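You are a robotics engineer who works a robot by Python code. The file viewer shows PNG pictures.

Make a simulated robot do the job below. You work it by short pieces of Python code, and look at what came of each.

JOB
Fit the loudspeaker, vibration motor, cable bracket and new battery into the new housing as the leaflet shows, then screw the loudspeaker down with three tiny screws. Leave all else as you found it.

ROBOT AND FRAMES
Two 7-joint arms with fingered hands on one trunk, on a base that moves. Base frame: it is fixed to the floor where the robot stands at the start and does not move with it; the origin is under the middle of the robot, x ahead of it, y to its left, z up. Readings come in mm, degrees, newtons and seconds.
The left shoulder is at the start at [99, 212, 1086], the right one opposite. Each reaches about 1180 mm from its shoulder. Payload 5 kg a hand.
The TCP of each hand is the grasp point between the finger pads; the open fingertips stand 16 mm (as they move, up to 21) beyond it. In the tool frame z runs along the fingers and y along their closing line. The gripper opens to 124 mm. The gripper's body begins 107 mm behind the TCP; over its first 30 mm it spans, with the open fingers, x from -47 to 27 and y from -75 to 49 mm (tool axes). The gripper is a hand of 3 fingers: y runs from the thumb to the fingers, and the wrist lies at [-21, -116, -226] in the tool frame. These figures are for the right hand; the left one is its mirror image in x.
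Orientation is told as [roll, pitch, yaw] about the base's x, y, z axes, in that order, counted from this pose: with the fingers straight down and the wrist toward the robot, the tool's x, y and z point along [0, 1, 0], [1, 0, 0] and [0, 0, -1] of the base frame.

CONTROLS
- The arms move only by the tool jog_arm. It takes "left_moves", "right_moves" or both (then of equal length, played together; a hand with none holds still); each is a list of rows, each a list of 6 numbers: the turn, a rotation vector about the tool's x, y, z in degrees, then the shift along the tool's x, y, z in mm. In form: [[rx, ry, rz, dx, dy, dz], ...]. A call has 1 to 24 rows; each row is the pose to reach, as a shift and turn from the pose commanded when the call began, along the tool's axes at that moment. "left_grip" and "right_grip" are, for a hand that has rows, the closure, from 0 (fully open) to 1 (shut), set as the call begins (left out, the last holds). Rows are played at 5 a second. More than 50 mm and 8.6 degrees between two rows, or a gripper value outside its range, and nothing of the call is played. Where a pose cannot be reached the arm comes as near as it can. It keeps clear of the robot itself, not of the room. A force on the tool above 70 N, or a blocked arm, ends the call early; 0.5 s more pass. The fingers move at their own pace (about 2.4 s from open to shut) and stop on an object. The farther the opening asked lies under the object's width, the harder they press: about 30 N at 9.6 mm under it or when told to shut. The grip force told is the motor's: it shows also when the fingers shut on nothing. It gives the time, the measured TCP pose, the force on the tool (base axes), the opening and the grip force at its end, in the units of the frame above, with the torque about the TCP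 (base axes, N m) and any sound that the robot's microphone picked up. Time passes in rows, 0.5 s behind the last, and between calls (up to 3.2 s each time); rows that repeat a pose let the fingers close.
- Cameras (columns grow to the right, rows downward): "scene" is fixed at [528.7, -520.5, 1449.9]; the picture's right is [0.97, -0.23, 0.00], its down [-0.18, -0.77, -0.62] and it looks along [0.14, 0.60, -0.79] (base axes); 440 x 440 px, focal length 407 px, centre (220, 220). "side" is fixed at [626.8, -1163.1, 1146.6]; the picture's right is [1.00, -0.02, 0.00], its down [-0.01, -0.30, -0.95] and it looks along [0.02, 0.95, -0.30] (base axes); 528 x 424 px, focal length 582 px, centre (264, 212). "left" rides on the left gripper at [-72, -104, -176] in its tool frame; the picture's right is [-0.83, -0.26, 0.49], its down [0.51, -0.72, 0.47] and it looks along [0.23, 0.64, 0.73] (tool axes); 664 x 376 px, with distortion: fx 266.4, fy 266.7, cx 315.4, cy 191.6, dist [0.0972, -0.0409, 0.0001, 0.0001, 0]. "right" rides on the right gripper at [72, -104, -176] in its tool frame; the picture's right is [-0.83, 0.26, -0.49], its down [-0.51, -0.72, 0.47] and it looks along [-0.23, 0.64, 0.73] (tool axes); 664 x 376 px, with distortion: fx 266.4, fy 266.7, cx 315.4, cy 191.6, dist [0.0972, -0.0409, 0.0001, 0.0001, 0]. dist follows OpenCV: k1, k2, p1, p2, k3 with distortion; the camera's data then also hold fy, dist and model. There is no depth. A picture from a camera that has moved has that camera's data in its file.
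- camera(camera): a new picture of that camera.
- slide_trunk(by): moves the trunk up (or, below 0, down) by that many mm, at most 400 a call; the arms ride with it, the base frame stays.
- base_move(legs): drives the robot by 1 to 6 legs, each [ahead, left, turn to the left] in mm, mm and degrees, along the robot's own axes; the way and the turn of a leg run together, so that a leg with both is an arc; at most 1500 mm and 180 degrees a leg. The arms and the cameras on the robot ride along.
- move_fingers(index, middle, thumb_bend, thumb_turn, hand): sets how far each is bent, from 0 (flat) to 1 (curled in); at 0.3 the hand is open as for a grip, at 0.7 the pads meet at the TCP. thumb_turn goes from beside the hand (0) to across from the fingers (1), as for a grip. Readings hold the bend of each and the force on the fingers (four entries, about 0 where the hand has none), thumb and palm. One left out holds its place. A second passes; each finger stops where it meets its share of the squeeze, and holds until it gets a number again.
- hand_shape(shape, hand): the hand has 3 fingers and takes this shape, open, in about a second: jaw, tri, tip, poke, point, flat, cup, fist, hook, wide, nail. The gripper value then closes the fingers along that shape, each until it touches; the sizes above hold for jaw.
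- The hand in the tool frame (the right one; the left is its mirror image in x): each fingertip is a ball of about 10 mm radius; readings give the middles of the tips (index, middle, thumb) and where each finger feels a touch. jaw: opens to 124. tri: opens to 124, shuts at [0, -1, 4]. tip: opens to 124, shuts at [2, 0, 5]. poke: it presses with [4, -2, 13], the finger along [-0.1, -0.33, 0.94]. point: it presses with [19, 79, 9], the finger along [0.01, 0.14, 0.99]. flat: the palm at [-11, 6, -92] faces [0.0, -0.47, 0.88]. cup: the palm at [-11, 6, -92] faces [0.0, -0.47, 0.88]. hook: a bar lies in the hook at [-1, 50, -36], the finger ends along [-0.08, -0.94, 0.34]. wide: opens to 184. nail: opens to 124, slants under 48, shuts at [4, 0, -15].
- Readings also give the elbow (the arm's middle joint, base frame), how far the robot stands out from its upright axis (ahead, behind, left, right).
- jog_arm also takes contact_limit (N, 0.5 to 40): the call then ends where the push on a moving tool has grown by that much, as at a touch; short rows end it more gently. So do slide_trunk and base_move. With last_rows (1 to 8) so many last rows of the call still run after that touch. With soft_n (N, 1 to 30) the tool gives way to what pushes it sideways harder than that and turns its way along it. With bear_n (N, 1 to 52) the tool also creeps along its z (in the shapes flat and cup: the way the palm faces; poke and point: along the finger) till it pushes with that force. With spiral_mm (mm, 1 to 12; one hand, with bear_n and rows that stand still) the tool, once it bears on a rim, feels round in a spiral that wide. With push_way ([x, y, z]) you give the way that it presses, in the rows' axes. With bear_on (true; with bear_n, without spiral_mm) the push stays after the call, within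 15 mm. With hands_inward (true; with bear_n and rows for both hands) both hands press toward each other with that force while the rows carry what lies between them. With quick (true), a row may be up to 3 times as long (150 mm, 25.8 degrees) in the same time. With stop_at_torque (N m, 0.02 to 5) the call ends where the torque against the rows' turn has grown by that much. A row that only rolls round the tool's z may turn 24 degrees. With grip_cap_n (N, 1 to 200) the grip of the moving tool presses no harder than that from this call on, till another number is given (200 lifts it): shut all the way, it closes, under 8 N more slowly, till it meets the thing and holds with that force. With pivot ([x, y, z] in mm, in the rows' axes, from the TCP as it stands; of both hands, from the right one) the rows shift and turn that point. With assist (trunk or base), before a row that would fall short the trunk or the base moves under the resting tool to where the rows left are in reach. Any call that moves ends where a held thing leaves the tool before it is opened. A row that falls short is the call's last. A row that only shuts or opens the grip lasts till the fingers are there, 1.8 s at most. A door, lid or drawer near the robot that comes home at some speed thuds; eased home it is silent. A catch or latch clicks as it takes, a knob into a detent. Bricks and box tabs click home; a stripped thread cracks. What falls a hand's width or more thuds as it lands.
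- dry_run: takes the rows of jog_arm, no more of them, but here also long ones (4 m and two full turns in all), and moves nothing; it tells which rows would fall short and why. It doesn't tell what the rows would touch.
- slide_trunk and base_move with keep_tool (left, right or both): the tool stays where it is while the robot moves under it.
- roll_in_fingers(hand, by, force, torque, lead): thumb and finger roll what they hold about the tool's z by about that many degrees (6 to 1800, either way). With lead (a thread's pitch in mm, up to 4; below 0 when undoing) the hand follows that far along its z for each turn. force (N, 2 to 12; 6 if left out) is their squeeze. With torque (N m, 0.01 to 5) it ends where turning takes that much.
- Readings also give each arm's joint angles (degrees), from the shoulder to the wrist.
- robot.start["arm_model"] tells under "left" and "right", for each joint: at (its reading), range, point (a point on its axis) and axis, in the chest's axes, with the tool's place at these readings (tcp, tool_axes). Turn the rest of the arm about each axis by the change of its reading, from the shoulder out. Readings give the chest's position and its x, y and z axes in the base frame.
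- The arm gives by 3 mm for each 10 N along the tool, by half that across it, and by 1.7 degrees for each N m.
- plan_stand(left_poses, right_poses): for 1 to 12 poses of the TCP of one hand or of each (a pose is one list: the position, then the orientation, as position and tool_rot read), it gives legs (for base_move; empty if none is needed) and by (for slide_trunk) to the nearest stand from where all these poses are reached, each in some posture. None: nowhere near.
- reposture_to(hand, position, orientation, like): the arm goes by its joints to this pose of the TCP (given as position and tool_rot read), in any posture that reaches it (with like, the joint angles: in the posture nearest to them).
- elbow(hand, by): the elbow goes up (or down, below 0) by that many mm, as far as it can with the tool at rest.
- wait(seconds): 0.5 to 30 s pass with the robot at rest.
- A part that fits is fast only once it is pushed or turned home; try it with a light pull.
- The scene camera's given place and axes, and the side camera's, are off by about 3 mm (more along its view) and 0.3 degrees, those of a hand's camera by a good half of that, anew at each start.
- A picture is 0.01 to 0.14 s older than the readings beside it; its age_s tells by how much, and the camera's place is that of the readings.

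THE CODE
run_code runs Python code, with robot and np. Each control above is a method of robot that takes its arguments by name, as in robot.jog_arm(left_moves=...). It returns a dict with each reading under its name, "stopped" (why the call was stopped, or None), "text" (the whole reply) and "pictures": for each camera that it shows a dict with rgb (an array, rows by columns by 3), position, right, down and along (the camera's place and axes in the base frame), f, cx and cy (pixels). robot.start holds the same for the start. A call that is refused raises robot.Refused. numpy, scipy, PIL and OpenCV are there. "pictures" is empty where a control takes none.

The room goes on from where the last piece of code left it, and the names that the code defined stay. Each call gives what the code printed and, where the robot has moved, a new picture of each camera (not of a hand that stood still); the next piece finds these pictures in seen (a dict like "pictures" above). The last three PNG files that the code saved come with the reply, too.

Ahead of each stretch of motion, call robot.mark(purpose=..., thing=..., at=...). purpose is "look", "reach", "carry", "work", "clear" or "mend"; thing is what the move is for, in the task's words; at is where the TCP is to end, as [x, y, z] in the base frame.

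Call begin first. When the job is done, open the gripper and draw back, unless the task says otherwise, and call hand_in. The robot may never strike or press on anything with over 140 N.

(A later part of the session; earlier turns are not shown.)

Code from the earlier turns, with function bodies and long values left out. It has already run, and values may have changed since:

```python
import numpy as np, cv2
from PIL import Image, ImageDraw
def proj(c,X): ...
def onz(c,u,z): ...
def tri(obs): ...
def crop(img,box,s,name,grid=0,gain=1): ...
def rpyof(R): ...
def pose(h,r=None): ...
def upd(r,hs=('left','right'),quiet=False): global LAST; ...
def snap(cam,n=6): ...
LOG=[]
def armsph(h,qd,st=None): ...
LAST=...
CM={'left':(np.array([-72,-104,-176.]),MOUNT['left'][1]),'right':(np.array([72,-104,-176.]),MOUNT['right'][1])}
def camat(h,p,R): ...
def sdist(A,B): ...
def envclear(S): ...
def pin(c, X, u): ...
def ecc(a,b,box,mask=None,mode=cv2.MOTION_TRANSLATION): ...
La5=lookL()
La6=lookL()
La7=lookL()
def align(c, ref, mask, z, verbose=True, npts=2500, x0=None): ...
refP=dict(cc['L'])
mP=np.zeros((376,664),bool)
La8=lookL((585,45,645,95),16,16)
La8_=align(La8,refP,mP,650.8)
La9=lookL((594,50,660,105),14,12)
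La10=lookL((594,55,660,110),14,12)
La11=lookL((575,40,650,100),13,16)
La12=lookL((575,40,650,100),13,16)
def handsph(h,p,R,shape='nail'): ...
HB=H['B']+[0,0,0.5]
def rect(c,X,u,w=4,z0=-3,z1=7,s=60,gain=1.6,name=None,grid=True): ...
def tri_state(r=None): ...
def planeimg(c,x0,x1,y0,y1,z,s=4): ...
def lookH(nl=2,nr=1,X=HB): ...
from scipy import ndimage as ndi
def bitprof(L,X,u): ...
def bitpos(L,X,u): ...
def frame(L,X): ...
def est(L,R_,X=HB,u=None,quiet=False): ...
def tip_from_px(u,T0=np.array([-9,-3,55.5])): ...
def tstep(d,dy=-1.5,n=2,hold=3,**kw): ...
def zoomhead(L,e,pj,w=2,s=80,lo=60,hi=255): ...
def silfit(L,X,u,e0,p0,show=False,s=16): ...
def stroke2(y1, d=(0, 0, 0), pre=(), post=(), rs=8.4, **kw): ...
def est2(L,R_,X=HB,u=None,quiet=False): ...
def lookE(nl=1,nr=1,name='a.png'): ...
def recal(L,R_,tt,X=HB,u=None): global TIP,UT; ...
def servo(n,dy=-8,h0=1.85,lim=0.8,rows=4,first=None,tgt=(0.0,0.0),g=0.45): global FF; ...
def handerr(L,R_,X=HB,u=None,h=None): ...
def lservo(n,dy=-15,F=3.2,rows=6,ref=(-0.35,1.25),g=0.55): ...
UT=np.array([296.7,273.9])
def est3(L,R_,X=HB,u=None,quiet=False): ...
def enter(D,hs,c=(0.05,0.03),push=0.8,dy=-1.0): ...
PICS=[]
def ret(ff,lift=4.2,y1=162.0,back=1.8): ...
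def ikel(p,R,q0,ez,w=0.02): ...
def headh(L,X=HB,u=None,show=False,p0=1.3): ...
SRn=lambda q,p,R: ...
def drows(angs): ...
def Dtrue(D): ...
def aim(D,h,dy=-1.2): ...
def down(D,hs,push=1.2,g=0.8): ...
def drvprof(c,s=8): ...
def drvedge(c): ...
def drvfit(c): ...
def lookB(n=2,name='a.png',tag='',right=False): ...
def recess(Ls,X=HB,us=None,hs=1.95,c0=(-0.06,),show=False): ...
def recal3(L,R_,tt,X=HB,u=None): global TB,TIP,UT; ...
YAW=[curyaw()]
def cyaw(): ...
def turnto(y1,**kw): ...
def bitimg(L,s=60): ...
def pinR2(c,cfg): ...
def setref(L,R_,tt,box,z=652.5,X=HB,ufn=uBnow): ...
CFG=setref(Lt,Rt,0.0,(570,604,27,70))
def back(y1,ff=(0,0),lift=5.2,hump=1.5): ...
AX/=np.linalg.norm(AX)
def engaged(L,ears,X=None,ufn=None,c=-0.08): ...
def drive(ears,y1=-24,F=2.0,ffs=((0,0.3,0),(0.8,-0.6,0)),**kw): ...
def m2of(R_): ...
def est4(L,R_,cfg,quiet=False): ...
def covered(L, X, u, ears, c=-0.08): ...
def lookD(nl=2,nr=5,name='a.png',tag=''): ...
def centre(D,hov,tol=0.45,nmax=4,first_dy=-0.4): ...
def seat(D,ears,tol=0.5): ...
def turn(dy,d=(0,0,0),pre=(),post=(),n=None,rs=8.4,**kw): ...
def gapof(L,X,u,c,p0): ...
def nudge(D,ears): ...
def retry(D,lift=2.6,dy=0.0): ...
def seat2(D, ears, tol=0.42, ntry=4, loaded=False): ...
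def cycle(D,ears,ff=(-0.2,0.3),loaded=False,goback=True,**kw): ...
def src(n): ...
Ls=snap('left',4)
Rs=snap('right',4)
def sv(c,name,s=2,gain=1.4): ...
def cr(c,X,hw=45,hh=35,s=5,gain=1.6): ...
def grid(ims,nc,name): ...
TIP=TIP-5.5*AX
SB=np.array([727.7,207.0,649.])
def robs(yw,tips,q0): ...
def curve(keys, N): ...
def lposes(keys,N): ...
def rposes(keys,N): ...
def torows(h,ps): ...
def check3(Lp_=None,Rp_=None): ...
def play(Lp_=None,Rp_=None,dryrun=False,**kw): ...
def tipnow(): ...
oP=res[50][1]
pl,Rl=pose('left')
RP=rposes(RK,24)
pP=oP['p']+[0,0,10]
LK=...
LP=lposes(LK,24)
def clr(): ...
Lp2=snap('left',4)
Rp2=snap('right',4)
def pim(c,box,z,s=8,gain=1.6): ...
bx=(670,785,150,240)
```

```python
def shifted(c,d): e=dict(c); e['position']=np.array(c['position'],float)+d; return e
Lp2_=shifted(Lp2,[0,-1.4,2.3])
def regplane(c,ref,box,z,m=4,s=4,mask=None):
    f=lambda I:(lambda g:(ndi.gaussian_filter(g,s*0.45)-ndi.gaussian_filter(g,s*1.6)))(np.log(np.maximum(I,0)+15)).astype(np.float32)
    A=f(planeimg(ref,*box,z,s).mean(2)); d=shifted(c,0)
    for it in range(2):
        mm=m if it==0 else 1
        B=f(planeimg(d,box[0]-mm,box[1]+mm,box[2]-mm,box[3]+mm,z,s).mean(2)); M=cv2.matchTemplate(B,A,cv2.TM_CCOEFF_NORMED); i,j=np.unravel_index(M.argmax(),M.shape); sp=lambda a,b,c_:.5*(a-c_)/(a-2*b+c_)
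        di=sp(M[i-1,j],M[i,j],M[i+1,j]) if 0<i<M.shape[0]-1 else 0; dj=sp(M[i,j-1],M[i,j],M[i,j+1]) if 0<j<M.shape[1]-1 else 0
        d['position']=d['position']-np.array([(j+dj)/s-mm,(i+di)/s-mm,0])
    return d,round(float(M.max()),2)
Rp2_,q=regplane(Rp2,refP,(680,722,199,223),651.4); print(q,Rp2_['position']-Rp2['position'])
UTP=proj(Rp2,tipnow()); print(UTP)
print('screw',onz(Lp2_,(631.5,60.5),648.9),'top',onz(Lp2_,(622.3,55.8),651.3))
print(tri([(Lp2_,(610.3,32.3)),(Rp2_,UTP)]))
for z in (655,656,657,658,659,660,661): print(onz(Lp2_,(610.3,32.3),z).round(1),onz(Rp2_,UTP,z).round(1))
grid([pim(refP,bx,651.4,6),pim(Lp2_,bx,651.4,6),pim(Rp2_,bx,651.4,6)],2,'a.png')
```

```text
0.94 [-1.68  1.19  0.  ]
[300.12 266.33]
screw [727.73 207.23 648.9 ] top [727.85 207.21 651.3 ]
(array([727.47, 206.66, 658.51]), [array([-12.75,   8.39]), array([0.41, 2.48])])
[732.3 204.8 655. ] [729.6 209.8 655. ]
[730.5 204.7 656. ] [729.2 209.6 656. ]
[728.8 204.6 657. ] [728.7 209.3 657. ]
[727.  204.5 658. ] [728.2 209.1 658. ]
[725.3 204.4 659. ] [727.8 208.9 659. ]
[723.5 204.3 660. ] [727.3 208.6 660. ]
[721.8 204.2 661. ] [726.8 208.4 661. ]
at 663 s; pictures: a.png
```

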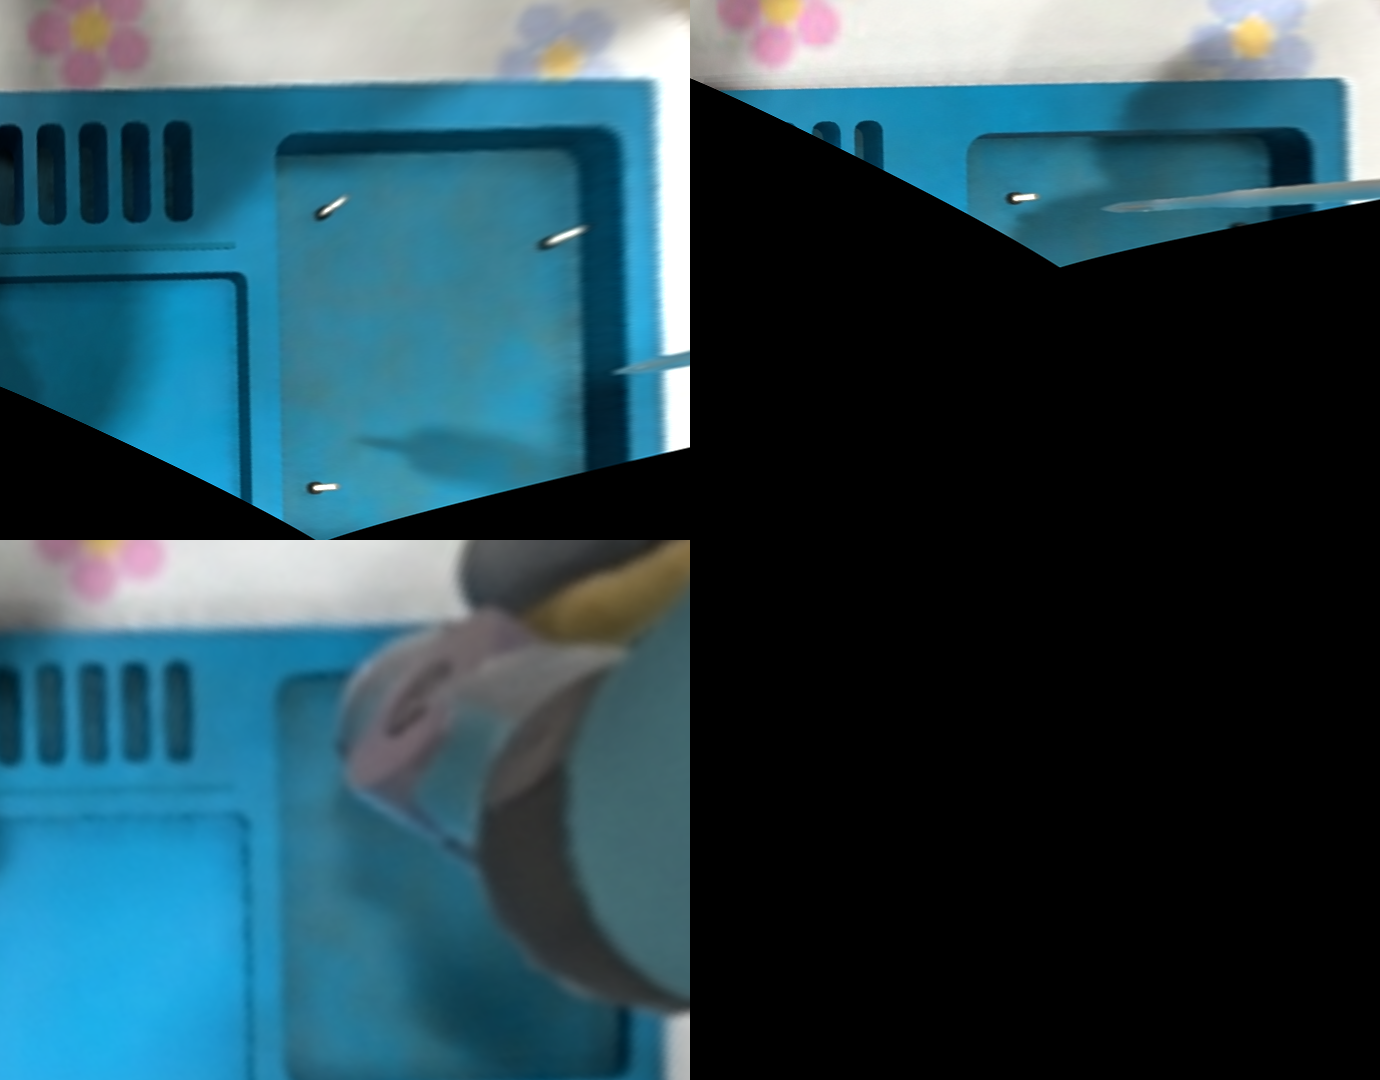

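```python
c0=camat('right',np.zeros(3),np.eye(3)); print('kin px old/new',proj(c0,TIP+5.5*AX),proj(c0,TIP),'UT',UT,CFG['UT'])
d,q=pinR2(Rs,CFG); print(q,d['position']-Rs['position'])
e1,t,se=frame(Ls,HB); ce=np.sqrt(1-se*se)
for tt in (-1,0,1):
    Pt=HB-0.9*e1+tt*t+np.array([0,0,(3.9+se*tt)/ce]); u=proj(d,Pt); print(tt,Pt.round(2),u.round(2), tri([(Lp2_,(610.3,32.3)),(Rp2_,u)]))
print([k for k in CFG],CFG['box'],CFG['z'],CFG['off'])
# lean of the bit in the left view
a,b=onz(Lp2_,(610.3,32.3),657.5),None
crop(Lp2['rgb'],(470,0,620,45),8,'a.png',grid=10,gain=1.6)
print(proj(Lp2_,np.array([a+[0,0,k] for k in (0,7,14,22,26)])).round(1))
```

```text
kin px old/new [298.26 270.32] [300.13 268.25] UT [299.37 272.9 ] [299.37 272.9 ]
0.99 [-0.59  1.02  0.27]
-1 [562.9   45.   655.86] [298.34 271.56] (array([723.76, 204.44, 659.92]), [array([-0.92,  0.63]), array([0.05, 0.15])])
0 [562.4   45.87 656.55] [299.16 272.24] (array([724.65, 204.14, 659.3 ]), [array([ 1.21, -0.84]), array([-0.02, -0.26])])
1 [561.9   46.73 657.25] [299.98 272.92] (array([725.55, 203.83, 658.68]), [array([ 3.32, -2.31]), array([-0.1 , -0.68])])
['ref', 'box', 'z', 'X', 'ufn', 'UT', 'off', 'm2', 'k2', 'yaw'] (570, 604, 27, 70) 652.5 [-1.18  0.49  0.27]
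[[610.3  32.3]
 [582.2  19. ]
 [553.4   5.8]
 [520.1  -9.2]
 [503.4 -16.7]]
at 663 s; pictures: a.png
```

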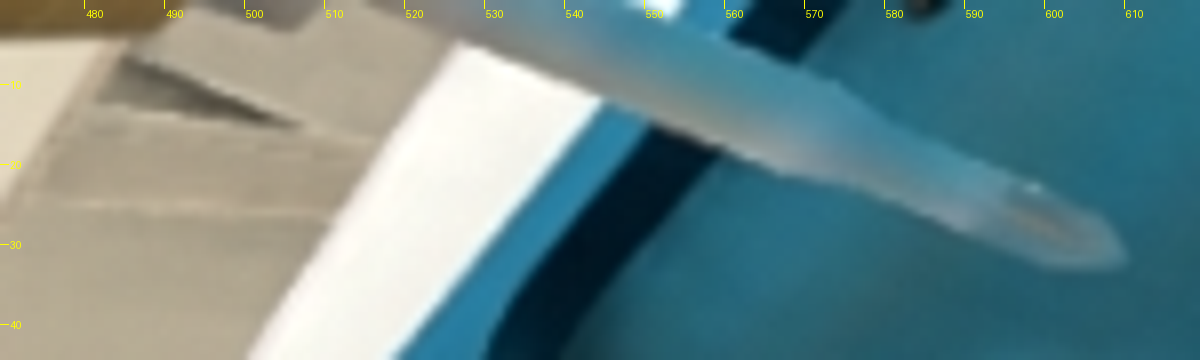

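```python
for c in (Rp2,Rs,Lp2): print(c['position'],c['right'],c['down'],c['along'],[k for k in c if k!='rgb'][:30])
cm=camat('right',*pose('right')); print(cm['position'],np.round(cm['right'],4),np.round(cm['down'],4),np.round(cm['along'],4),proj(cm,tipnow()))
cm=camat('left',*pose('left')); print(cm['position'],np.round(cm['right'],4),np.round(cm['down'],4),np.round(cm['along'],4))
print(CM)
print(proj(Rs,np.array([562.31,44.48,657.16])))
```

```text
[620.1 152.3 892.5] [ 0.85 -0.39  0.37] [-0.13 -0.82 -0.56] [ 0.52  0.42 -0.74] ['position', 'right', 'down', 'along', 'f', 'cx', 'cy', 'fy', 'dist', 'model', 'age_s', 'cam', 'st']
[650.7 124.1 891.1] [-0.92  0.12  0.37] [-0.11  0.82 -0.56] [-0.37 -0.55 -0.75] ['position', 'right', 'down', 'along', 'f', 'cx', 'cy', 'fy', 'dist', 'model', 'age_s', 'cam', 'st']
[644.9 201.3 702.8] [ 0.27 -0.29 -0.92] [-0.68  0.62 -0.39] [ 0.69  0.73 -0.03] ['position', 'right', 'down', 'along', 'f', 'cx', 'cy', 'fy', 'dist', 'model', 'age_s', 'cam', 'st']
[620.31 154.09 892.74] [ 0.84 -0.39  0.37] [-0.13 -0.82 -0.56] [ 0.52  0.42 -0.74] [300.13 268.25]
[645.65 202.26 704.18] [ 0.27 -0.29 -0.92] [-0.68  0.62 -0.39] [ 0.69  0.73 -0.03]
{'left': (array([ -72., -104., -176.]), array([[-0.83, -0.26,  0.49],
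       [ 0.51, -0.72,  0.47],
       [ 0.23,  0.64,  0.73]])), 'right': (array([  72., -104., -176.]), array([[-0.83,  0.26, -0.49],
       [-0.51, -0.72,  0.47],
       [-0.23,  0.64,  0.73]]))}
[300.12 271.52]
at 663 s; pictures: none, as the robot has not moved
```

```python
UP=np.array([298.7,271.9]); SBt=np.array([727.85,207.2,651.3])
def mv(ds,hold=2,**kw):
    # ds: list of cumulative shifts of the right hand, base axes
    p,R=pose('right'); rows=[[0,0,0]+[float(x) for x in R.T@np.array(d,float)] for d in list(ds)+[ds[-1]]*hold]
    r=robot.jog_arm(right_moves=rows,**kw); upd(r,('right',),quiet=True)
    print('t',r['t'],r['stopped'],'F',r.get('right_mean force') or r['right_wrist_force'],'ff',np.array(r['right_finger forces'])[[0,1,4]],'tip',tipnow().round(1),[l for l in r['text'].split('\n') if 'sound' in l or 'heard' in l or 'short' in l]); return r
def lookP(X,name='a.png',w=5,z0=-4,z1=8,s=60,ref=None,nl=3):
    global LPn,RPn
    L=snap('left',nl); R_=snap('right',3); ref=ref or Lp2_
    a=(ecc(ref,L,(585,85,625,118))[0]+ecc(ref,L,(618,135,660,180))[0])/2
    LPn=pin(dict(ref,rgb=L['rgb']),X,proj(ref,X)+a); RPn,q=regplane(R_,Rp2_,(680,716,196,223),651.4)
    im=rect(LPn,X,proj(LPn,X),w=w,z0=z0,z1=z1,s=s,gain=1.7,name=name); print('left jitter',a,'reg',q,'m2 %.2f'%m2of(R_)); PICS.append((LAST['t'],'pocket',L,R_,None,None))
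    # where the right ray passes the left view's vertical plane: list of (e1,proj) along the ray
    e1,t,se=frame(LPn,X); ce=np.sqrt(1-se*se)
    for z in X[2]+np.array([0,1,2,3,4.]):
        Q=onz(RPn,UP,z); D=Q-X; print('  z %.1f'%z,'xy',Q[:2].round(2),'e1 %.2f proj %.2f'%(D@e1,ce*D[2]-se*(D@t)))
    return im
r=mv([(1.8,1.5,-2.5),(3.6,2.9,-6.0)]); im=lookP(SBt)
```

```text
t 664.0 None F [-0.05, 0.61, -0.07] ff [2.2 2.1 2.4] tip [731.5 208.4 655.1] []
left jitter [-0.72 -2.62] reg 0.96 m2 1.03
  z 651.3 xy [729.1  207.78] e1 -0.47 proj 0.70
  z 652.3 xy [728.65 207.56] e1 -0.30 proj 1.29
  z 653.3 xy [728.2  207.35] e1 -0.12 proj 1.88
  z 654.3 xy [727.75 207.13] e1 0.06 proj 2.47
  z 655.3 xy [727.29 206.91] e1 0.24 proj 3.06
at 664 s; pictures: scene, right, side, a.png
```

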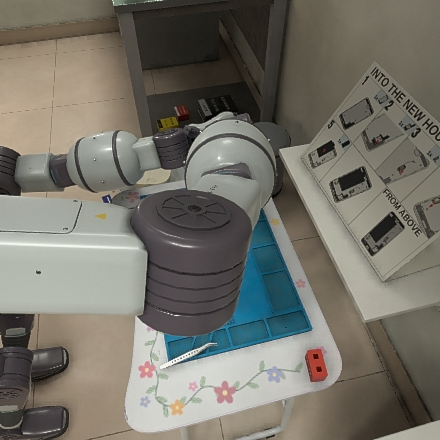

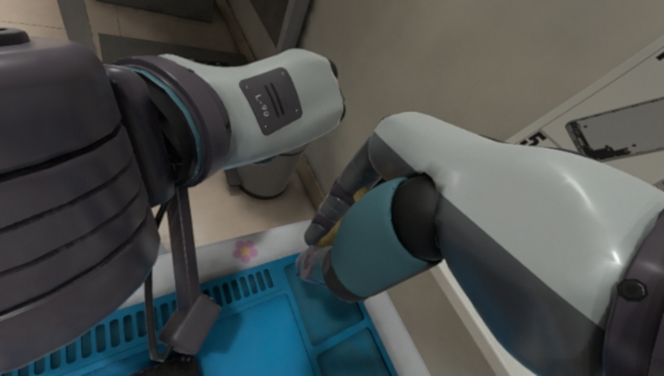

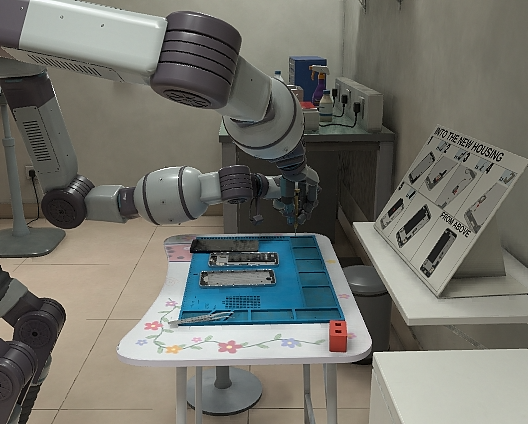

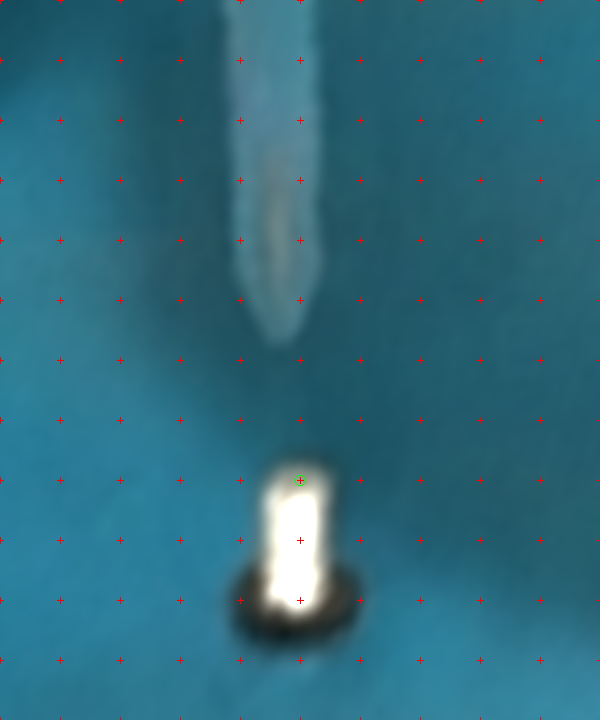

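```python
r=mv([(0,-0.2,-1.3),(0,-0.3,-2.4),(0,-0.3,-2.4),(0,-0.3,-2.4),(-1,-0.3,-1.7),(-4.5,-0.3,-1.7),(-8,-0.3,-1.7)]); im=lookP(np.array([719.9,207.2,652.2]),w=6,z0=-6,z1=7,s=50)
```

```text
t 665.9 None F [-0.11, 0.05, -0.19] ff [2.2 1.9 2.4] tip [725.  209.9 652.4] []
left jitter [-0.47 -2.7 ] reg 0.97 m2 0.97
  z 652.2 xy [720.28 207.53] e1 -0.30 proj 0.24
  z 653.2 xy [719.83 207.31] e1 -0.12 proj 0.79
  z 654.2 xy [719.37 207.1 ] e1 0.05 proj 1.34
  z 655.2 xy [718.92 206.88] e1 0.23 proj 1.89
  z 656.2 xy [718.46 206.66] e1 0.41 proj 2.44
at 666 s; pictures: scene, right, side, a.png
```

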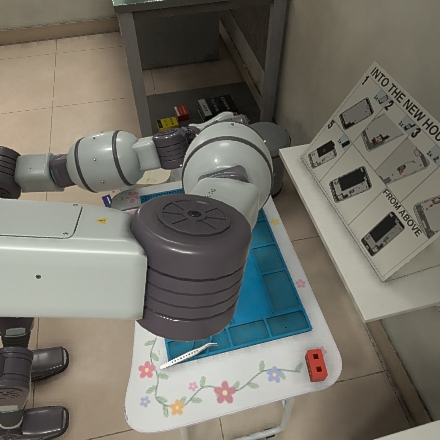

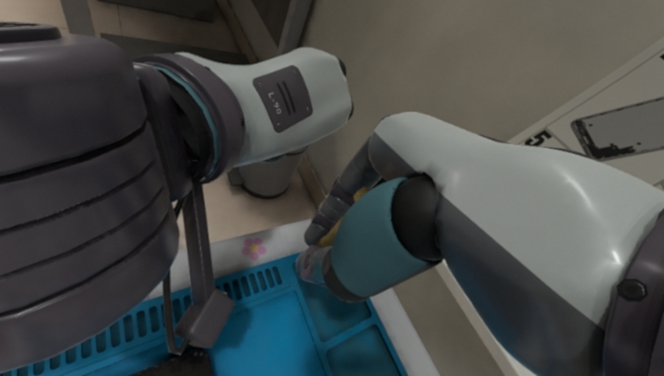

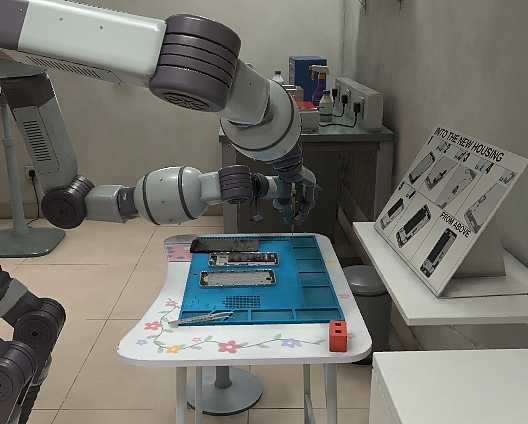

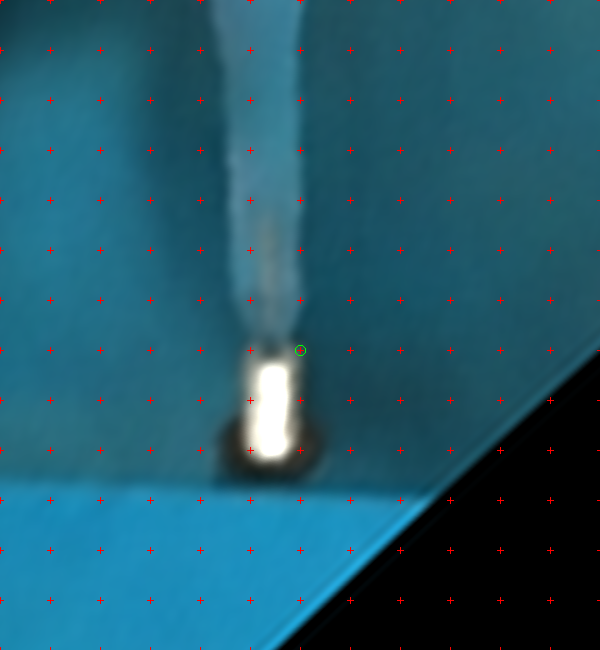

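```python
robot.mark(purpose='work',thing='second tiny screw (lay it over on the pocket rim to take it by its head)',at=[float(x) for x in pose('right')[0]+[1,0.5,1.8]])
ds=[(-1.3,0.1,0.35),(-2.6,0.2,0.35),(-3.7,0.3,0.35),(-4.8,0.4,0.35),(-5.9,0.5,0.35),(-7,0.5,0.35),(-8,0.5,0.35),(-9,0.5,0.35),(-9.6,0.5,0.8),(-9.6,0.5,3),(-7.5,0.5,5),(-3,0.5,5.2),(0.5,0.5,4),(1.0,0.5,1.8)]
r=mv(ds); im=lookP(np.array([716.7,208.2,652.3]),w=6,z0=-5,z1=8,s=55)
```

```text
t 669.3 None F [0.16, 0.08, -0.7] ff [2.2 2.  2.5] tip [725.2 210.  653.7] []
left jitter [-0.34 -2.4 ] reg 0.97 m2 1.09
  z 652.3 xy [721.75 208.45] e1 0.31 proj 2.96
  z 653.3 xy [721.3  208.23] e1 0.48 proj 3.49
  z 654.3 xy [720.85 208.01] e1 0.64 proj 4.02
  z 655.3 xy [720.39 207.79] e1 0.81 proj 4.56
  z 656.3 xy [719.94 207.57] e1 0.98 proj 5.09
at 669 s; pictures: scene, side, a.png
```

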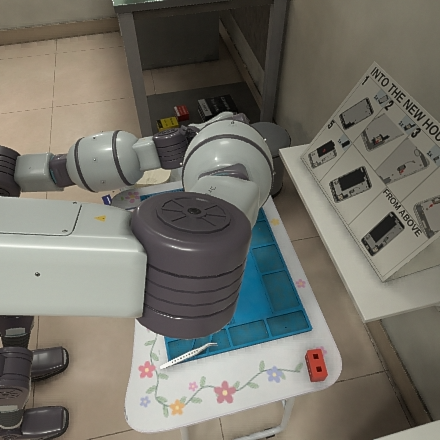

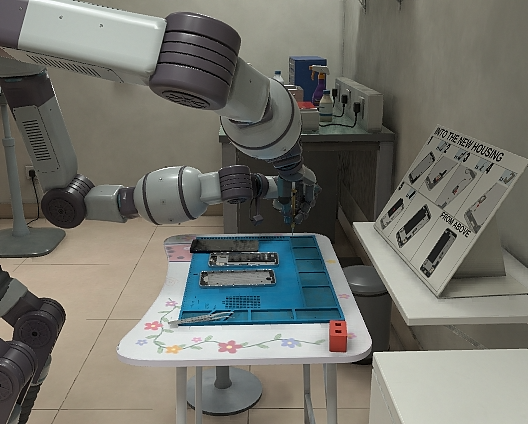

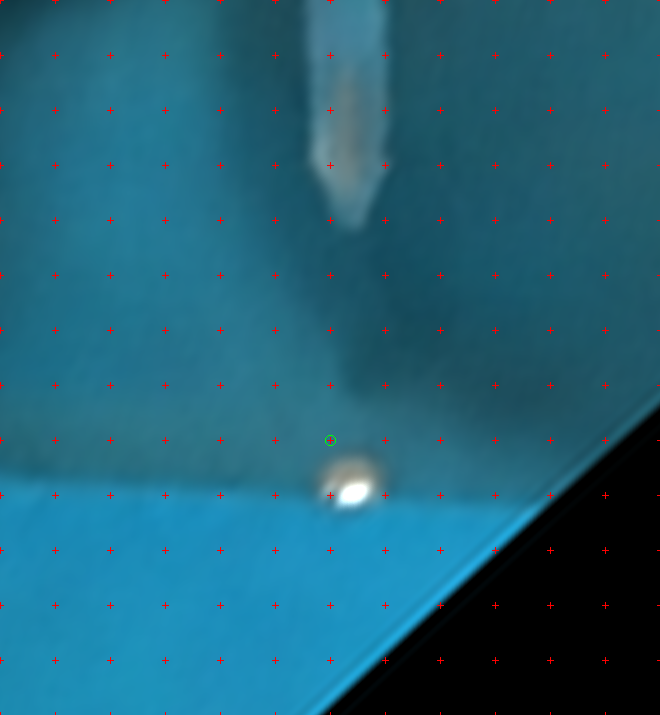

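```python
ims=[]
X=np.array([716.7,163.5,652.3])
for c in (La5,La6,La7,La8,La9,La10,La11,La12):
    d=align(c,refP,mP,650.8,verbose=False); ims.append(rect(d,X,proj(d,X),w=4,z0=-4,z1=8,s=42,gain=1.6))
grid(ims,4,'a.png')
for r in LOG:
    if 160<r['t']<181 and 'right_position' in r: print(r['t'],r['right_position'],r['right_tool_rot'],r.get('right_wrist_force'))
```

```text
Traceback (most recent call last):
  File "code399", line 4, in <module>
    d=align(c,refP,mP,650.8,verbose=False); ims.append(rect(d,X,proj(d,X),w=4,z0=-4,z1=8,s=42,gain=1.6))
  File "code127", line 8, in align
    A_=hp(ref,s1,s2); B_=hp(c,s1,s2); gy,gx=np.gradient(A_); w=np.hypot(gx,gy)*mask
TypeError: 'numpy.ndarray' object is not callable
at 669 s; pictures: none, as the robot has not moved
```

```python
ims=[]
for c in (La5,La6,La7,La8,La9,La10,La11,La12):
    d,q=regplane(dict(refP,rgb=c['rgb']),refP,(700,720,168,215),651.4,m=2); print(q,(d['position']-refP['position']).round(2)); ims.append(rect(d,X,proj(d,X),w=4,z0=-4,z1=8,s=42,gain=1.6))
grid(ims,4,'a.png')
for r in LOG:
    if 160<r['t']<181 and 'right_position' in r: print(r['t'],r['right_position'],r['right_tool_rot'],r.get('right_wrist_force'))
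```

```text
0.99 [1.28 0.98 0.  ]
0.99 [1.22 0.93 0.  ]
0.99 [1.27 0.99 0.  ]
0.99 [1.33 0.97 0.  ]
0.99 [1.28 0.97 0.  ]
0.99 [1.31 0.94 0.  ]
0.99 [1.28 0.97 0.  ]
0.99 [1.27 0.96 0.  ]
162.3 [729.9, 169.7, 769.5] [0.4, -0.2, 50.0] [-0.3, 0.8, 0.0]
163.3 [730.5, 158.5, 753.2] [0.4, -0.2, 50.0] [0.6, 0.4, 0.3]
164.1 [731.0, 159.2, 749.5] [0.3, -0.2, 50.0] [-0.4, 0.0, 0.5]
164.9 [732.2, 160.1, 754.4] [0.3, -0.2, 50.0] [0.6, -0.7, -0.8]
165.9 [732.0, 160.8, 749.1] [0.3, -0.2, 50.0] [-0.1, -0.1, 0.1]
167.1 [732.0, 160.7, 748.9] [0.3, -0.2, 50.0] [-0.6, 1.0, 0.0]
168.2 [731.1, 162.5, 748.0] [0.3, -0.2, 50.0] [-0.6, -0.2, 2.2]
169.2 [725.3, 163.2, 750.2] [0.3, -0.2, 50.0] [-0.1, 0.4, -0.6]
170.6 [720.2, 162.4, 750.9] [0.3, -0.3, 50.0] [0.4, 0.4, 0.0]
172.0 [716.3, 162.5, 749.5] [0.3, -0.2, 50.0] [-0.8, -0.3, -0.2]
173.6 [727.4, 162.7, 750.6] [0.3, -0.2, 50.0] [0.3, -0.4, -0.8]
174.4 [723.2, 162.6, 750.4] [0.3, -0.2, 50.0] [-0.2, 0.1, -0.6]
175.7 [725.5, 163.3, 754.9] [0.3, -0.2, 50.0] [0.7, 0.5, -0.2]
179.7 [564.5, 49.9, 764.6] [0.1, 0.1, 60.4] [-0.5, 0.8, 0.3]
at 669 s; pictures: a.png
```

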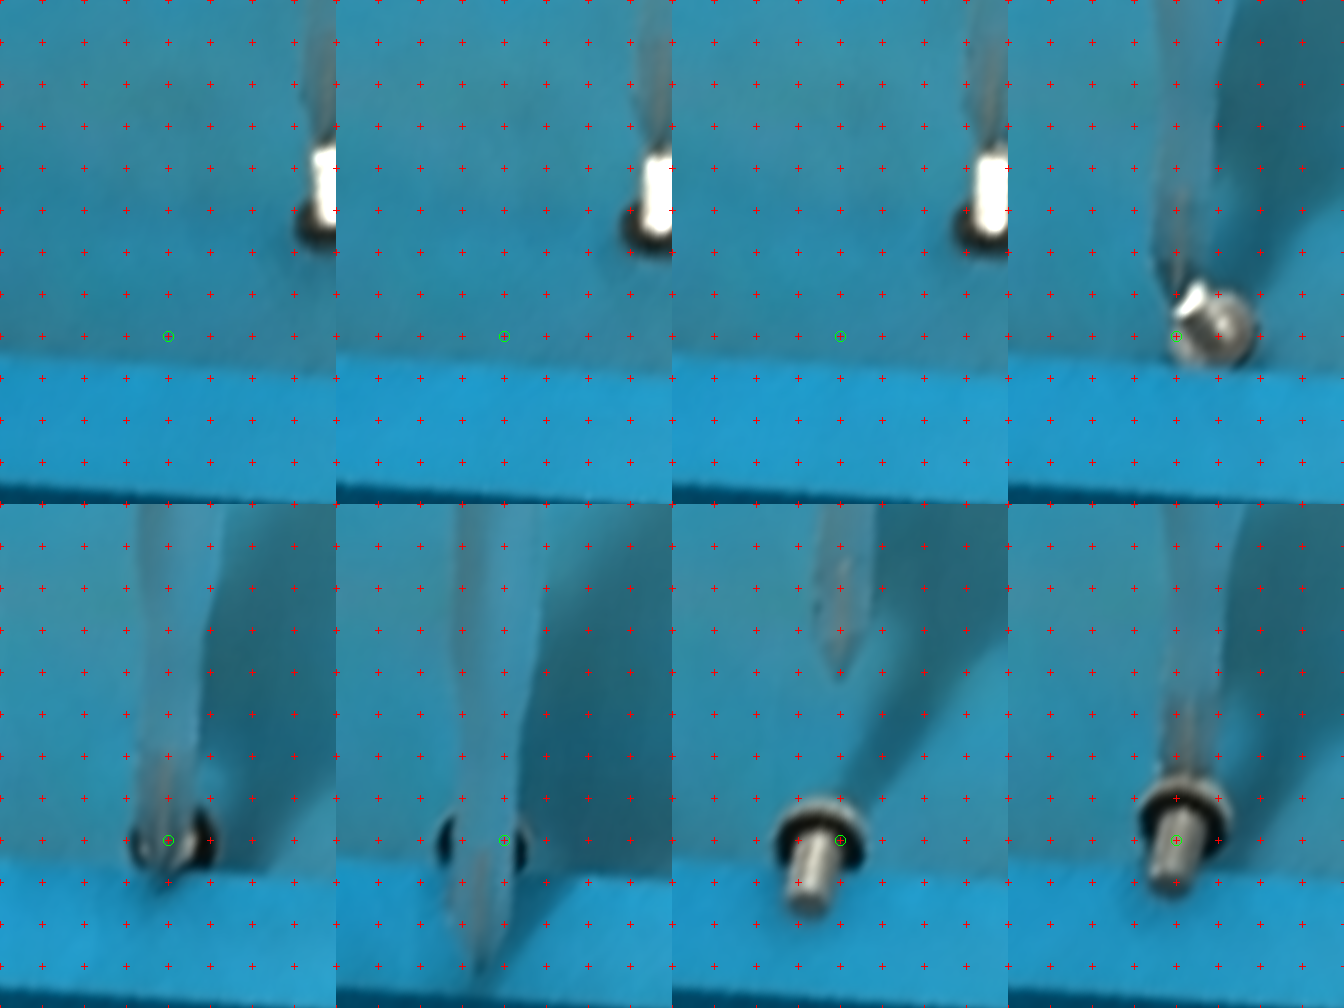

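```python
robot.mark(purpose='mend',thing='second tiny screw',at=[float(x) for x in pose('right')[0]+[-3.6,-0.4,-0.9]])
r=mv([(-2.2,-0.25,-0.3),(-3.6,-0.4,-1.2),(-3.7,-0.4,-2.2),(-3.7,-0.4,-2.2),(-3.7,-0.4,-2.2),(-3.5,-0.4,-1.5),(-3.4,-0.4,-0.9)]); im=lookP(np.array([716.7,208.2,652.3]),w=5,z0=-4,z1=7,s=60)
```

```text
t 671.2 None F [0.1, -0.11, 0.03] ff [2.3 2.  2.4] tip [721.4 209.5 653. ] []
left jitter [-0.56 -2.59] reg 0.96 m2 1.09
  z 652.3 xy [717.36 207.75] e1 0.52 proj 0.35
  z 653.3 xy [716.9  207.53] e1 0.69 proj 0.89
  z 654.3 xy [716.45 207.31] e1 0.85 proj 1.42
  z 655.3 xy [716.   207.09] e1 1.02 proj 1.95
  z 656.3 xy [715.54 206.87] e1 1.19 proj 2.48
at 671 s; pictures: scene, right, side, a.png
```

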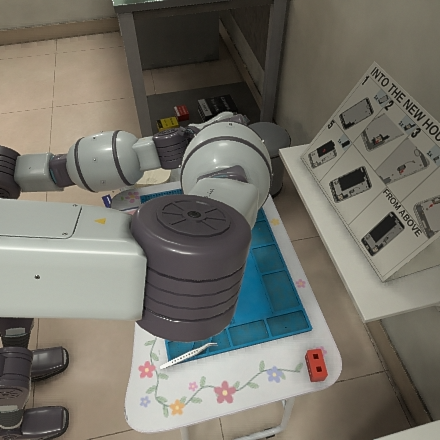

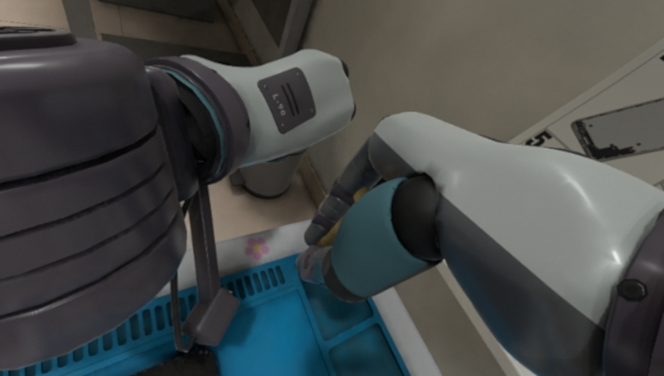

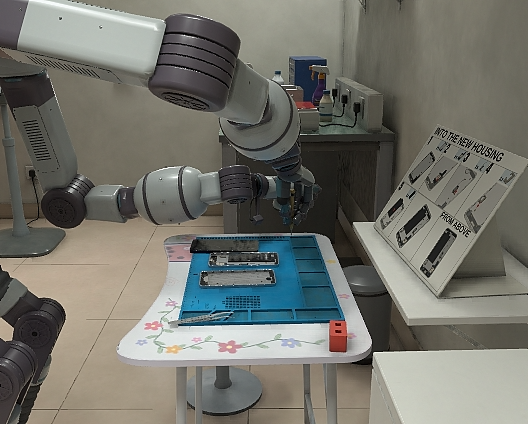

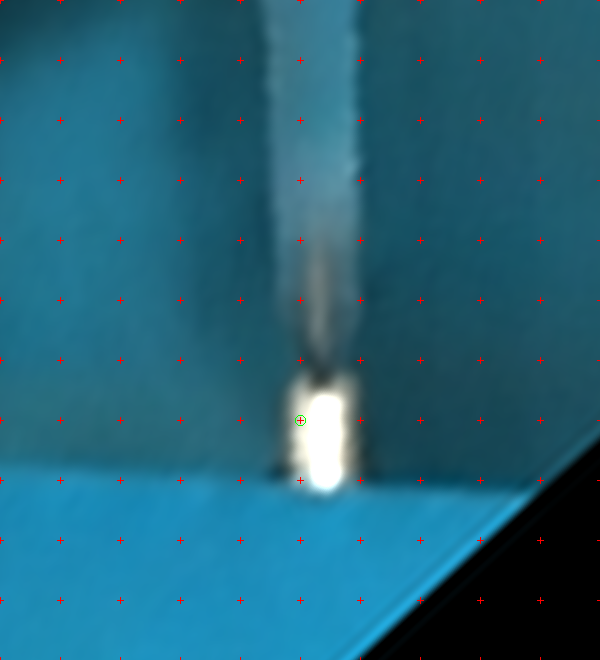

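```python
ds=[(-0.5,0,0.4),(-1.1,0,0.55),(-1.8,0,0.45),(-2.6,0,0.1),(-3.2,0,-0.3),(-4.0,0,-0.5),(-5.0,0,-0.5),(-6.0,0,-0.4),(-6.6,0,0.6),(-6.2,0,3.0),(-3.5,0,4.4),(0.5,0,4.4),(3.2,0,2.8),(3.6,0,0.6)]
r=mv(ds); im=lookP(np.array([716.7,208.2,652.3]),w=5,z0=-4,z1=7,s=60)
```

```text
t 674.5 None F [-0.41, 0.16, -0.4] ff [2.3 2.  2.4] tip [724.6 210.2 653.7] []
left jitter [-0.24 -2.35] reg 0.97 m2 1.33
  z 652.3 xy [721.04 208.34] e1 0.34 proj 2.54
  z 653.3 xy [720.58 208.12] e1 0.51 proj 3.07
  z 654.3 xy [720.13 207.9 ] e1 0.67 proj 3.60
  z 655.3 xy [719.68 207.69] e1 0.84 proj 4.13
  z 656.3 xy [719.22 207.47] e1 1.01 proj 4.66
at 675 s; pictures: scene, right, side, a.png
```

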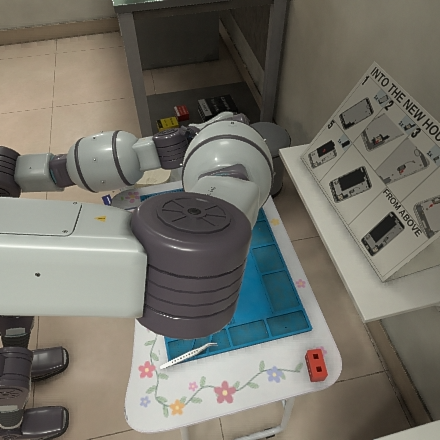

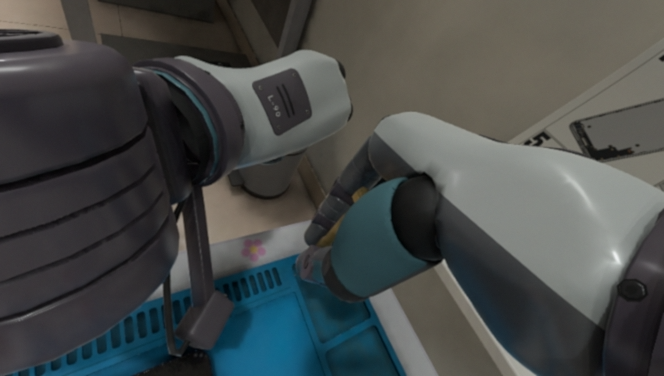

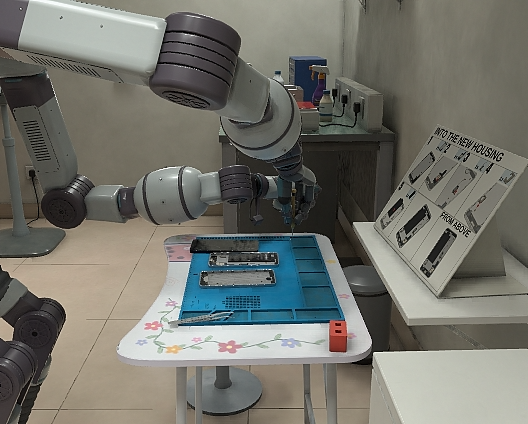

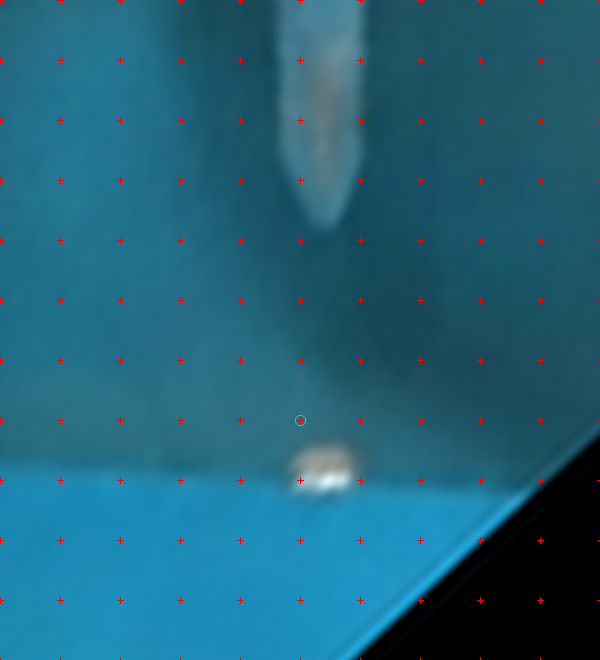

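```python
import linecache
ks=sorted([k for k in linecache.cache if k.startswith('code')],key=lambda k:int(k[4:]))
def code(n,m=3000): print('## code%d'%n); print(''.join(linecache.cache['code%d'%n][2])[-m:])
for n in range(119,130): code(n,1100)
```

```text
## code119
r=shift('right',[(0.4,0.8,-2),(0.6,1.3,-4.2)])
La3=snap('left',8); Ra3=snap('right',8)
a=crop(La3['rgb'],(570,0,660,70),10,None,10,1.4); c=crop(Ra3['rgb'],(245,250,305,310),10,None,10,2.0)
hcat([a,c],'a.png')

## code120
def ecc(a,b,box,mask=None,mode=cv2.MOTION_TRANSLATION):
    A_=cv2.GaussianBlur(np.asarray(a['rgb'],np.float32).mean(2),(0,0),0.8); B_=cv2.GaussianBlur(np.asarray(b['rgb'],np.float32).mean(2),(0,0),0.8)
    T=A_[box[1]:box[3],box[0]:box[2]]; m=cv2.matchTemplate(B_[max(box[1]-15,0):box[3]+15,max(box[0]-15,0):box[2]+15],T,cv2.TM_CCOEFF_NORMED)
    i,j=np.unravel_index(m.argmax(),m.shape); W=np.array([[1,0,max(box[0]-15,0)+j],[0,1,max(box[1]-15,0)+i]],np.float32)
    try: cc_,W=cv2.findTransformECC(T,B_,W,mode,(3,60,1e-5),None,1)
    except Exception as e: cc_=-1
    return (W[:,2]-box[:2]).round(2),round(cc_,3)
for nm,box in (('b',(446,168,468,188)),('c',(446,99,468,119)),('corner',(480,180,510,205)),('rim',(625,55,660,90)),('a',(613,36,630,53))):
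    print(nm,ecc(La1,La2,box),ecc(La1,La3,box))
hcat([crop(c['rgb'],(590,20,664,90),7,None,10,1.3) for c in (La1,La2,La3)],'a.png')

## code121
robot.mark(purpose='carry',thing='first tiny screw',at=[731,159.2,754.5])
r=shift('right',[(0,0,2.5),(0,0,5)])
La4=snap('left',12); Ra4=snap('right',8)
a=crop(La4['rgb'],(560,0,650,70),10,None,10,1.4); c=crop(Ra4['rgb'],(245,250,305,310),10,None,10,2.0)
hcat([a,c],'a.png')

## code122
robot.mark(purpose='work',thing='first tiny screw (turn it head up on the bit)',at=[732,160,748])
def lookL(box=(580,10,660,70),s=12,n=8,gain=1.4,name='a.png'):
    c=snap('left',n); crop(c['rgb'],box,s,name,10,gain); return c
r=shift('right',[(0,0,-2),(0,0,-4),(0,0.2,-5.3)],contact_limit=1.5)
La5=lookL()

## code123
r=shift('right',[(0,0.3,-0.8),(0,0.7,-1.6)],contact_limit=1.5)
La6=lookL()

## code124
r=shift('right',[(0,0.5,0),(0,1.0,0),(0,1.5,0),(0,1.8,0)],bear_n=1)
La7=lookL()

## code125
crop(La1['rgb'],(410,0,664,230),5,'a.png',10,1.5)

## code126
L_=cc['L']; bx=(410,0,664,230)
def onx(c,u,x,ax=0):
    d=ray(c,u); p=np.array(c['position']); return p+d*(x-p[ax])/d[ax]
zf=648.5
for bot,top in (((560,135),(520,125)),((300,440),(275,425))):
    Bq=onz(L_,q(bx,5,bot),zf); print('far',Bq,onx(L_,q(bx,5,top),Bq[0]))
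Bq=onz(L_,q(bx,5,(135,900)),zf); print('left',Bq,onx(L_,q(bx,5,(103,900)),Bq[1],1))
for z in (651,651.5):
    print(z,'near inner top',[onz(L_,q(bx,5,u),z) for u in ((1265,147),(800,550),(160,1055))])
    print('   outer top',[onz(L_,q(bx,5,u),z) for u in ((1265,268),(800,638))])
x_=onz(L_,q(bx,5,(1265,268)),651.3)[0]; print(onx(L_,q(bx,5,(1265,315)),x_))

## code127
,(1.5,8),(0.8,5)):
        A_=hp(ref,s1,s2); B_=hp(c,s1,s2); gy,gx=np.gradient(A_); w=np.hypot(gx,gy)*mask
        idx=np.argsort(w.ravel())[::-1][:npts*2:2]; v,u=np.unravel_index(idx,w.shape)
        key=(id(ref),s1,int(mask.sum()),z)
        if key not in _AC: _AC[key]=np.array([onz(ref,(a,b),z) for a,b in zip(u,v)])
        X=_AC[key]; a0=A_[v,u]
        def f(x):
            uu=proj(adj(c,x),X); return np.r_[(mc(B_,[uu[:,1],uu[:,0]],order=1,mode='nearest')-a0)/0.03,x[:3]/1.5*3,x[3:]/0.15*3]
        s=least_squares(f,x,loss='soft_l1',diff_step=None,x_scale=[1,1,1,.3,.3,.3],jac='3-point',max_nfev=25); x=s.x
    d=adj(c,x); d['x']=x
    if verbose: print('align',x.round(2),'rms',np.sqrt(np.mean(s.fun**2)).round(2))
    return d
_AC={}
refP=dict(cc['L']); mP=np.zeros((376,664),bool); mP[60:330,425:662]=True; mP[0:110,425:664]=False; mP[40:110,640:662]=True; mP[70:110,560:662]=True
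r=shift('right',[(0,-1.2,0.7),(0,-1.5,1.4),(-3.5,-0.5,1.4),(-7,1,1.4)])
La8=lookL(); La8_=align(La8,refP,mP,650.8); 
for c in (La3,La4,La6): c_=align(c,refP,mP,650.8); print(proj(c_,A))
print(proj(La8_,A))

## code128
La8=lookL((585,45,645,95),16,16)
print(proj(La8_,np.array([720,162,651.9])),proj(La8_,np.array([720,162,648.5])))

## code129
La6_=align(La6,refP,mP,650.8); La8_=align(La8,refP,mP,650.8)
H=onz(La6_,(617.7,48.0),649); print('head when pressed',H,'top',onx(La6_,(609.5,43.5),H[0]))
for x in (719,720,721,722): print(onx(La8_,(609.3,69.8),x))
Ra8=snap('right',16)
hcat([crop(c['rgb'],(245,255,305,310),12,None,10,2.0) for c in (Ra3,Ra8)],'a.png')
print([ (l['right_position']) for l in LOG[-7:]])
at 675 s; pictures: none, as the robot has not moved
```

```python
r=mv([(0.3,-0.2,-2.2),(0.3,-0.3,-4.3),(-0.8,-0.3,-4.3),(-1.7,-0.3,-4.3),(-2.4,-0.3,-4.3),(-2.4,-0.3,-4.3),(-2.4,-0.3,-4.3),(-1.6,-0.3,-4.2),(0,-0.3,-3.9),(2.2,-0.3,-3.5)]); im=lookP(np.array([716.7,208.2,652.3]),w=5,z0=-4,z1=9,s=55)
```

```text
t 677.0 None F [0.28, 0.08, -0.52] ff [2.3 2.1 2.4] tip [727.2 208.1 650.9] []
left jitter [-0.71 -2.27] reg 0.96 m2 1.26
  z 652.3 xy [722.66 206.82] e1 2.03 proj 3.38
  z 653.3 xy [722.21 206.6 ] e1 2.20 proj 3.92
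  z 654.3 xy [721.76 206.39] e1 2.37 proj 4.45
  z 655.3 xy [721.3  206.17] e1 2.53 proj 4.98
  z 656.3 xy [720.85 205.95] e1 2.70 proj 5.51
at 677 s; pictures: scene, right, side, a.png
```

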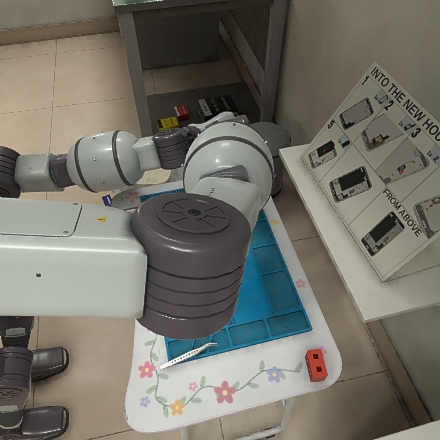

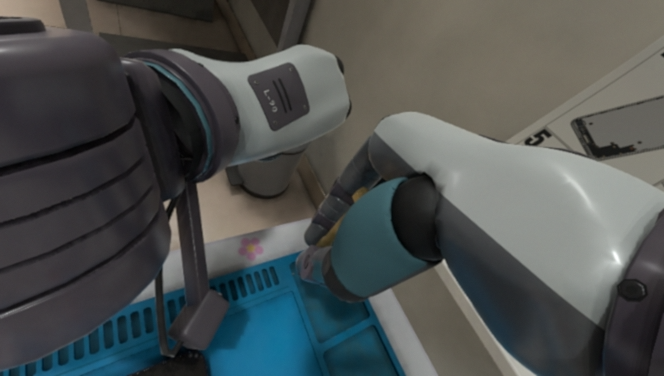

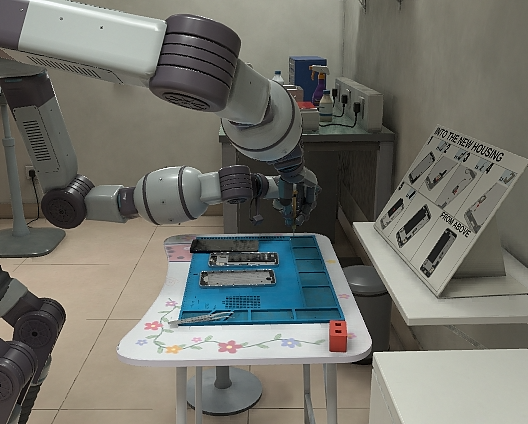

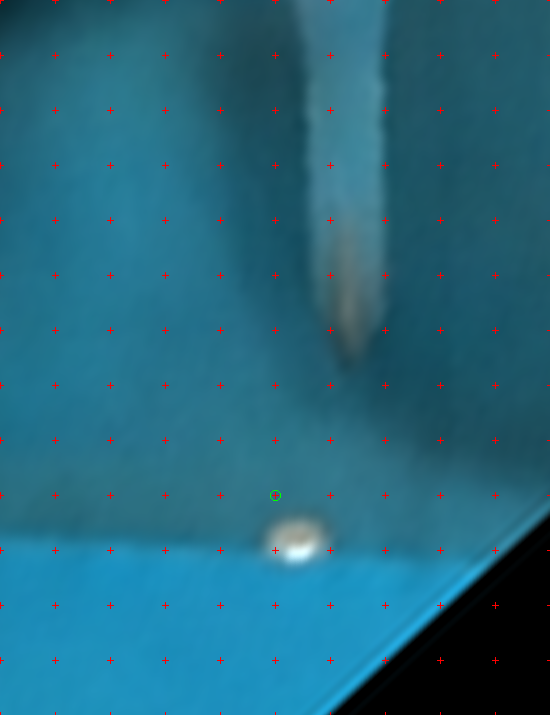

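```python
XW=np.array([716.7,208.2,652.3])
r=mv([(-2,0.2,-0.7),(-3.7,0.35,-1.2)]); im=lookP(XW,w=5,z0=-4,z1=9,s=55)
```

```text
t 677.9 None F [-0.32, 0.01, 0.27] ff [2.3 2.  2.4] tip [723.4 208.3 648.8] []
left jitter [-0.28 -2.66] reg 0.96 m2 1.36
  z 652.3 xy [718.37 206.26] e1 2.11 proj 0.85
  z 653.3 xy [717.91 206.04] e1 2.28 proj 1.38
  z 654.3 xy [717.46 205.82] e1 2.45 proj 1.91
  z 655.3 xy [717.   205.61] e1 2.61 proj 2.44
  z 656.3 xy [716.55 205.39] e1 2.78 proj 2.97
at 678 s; pictures: scene, right, side, a.png
```

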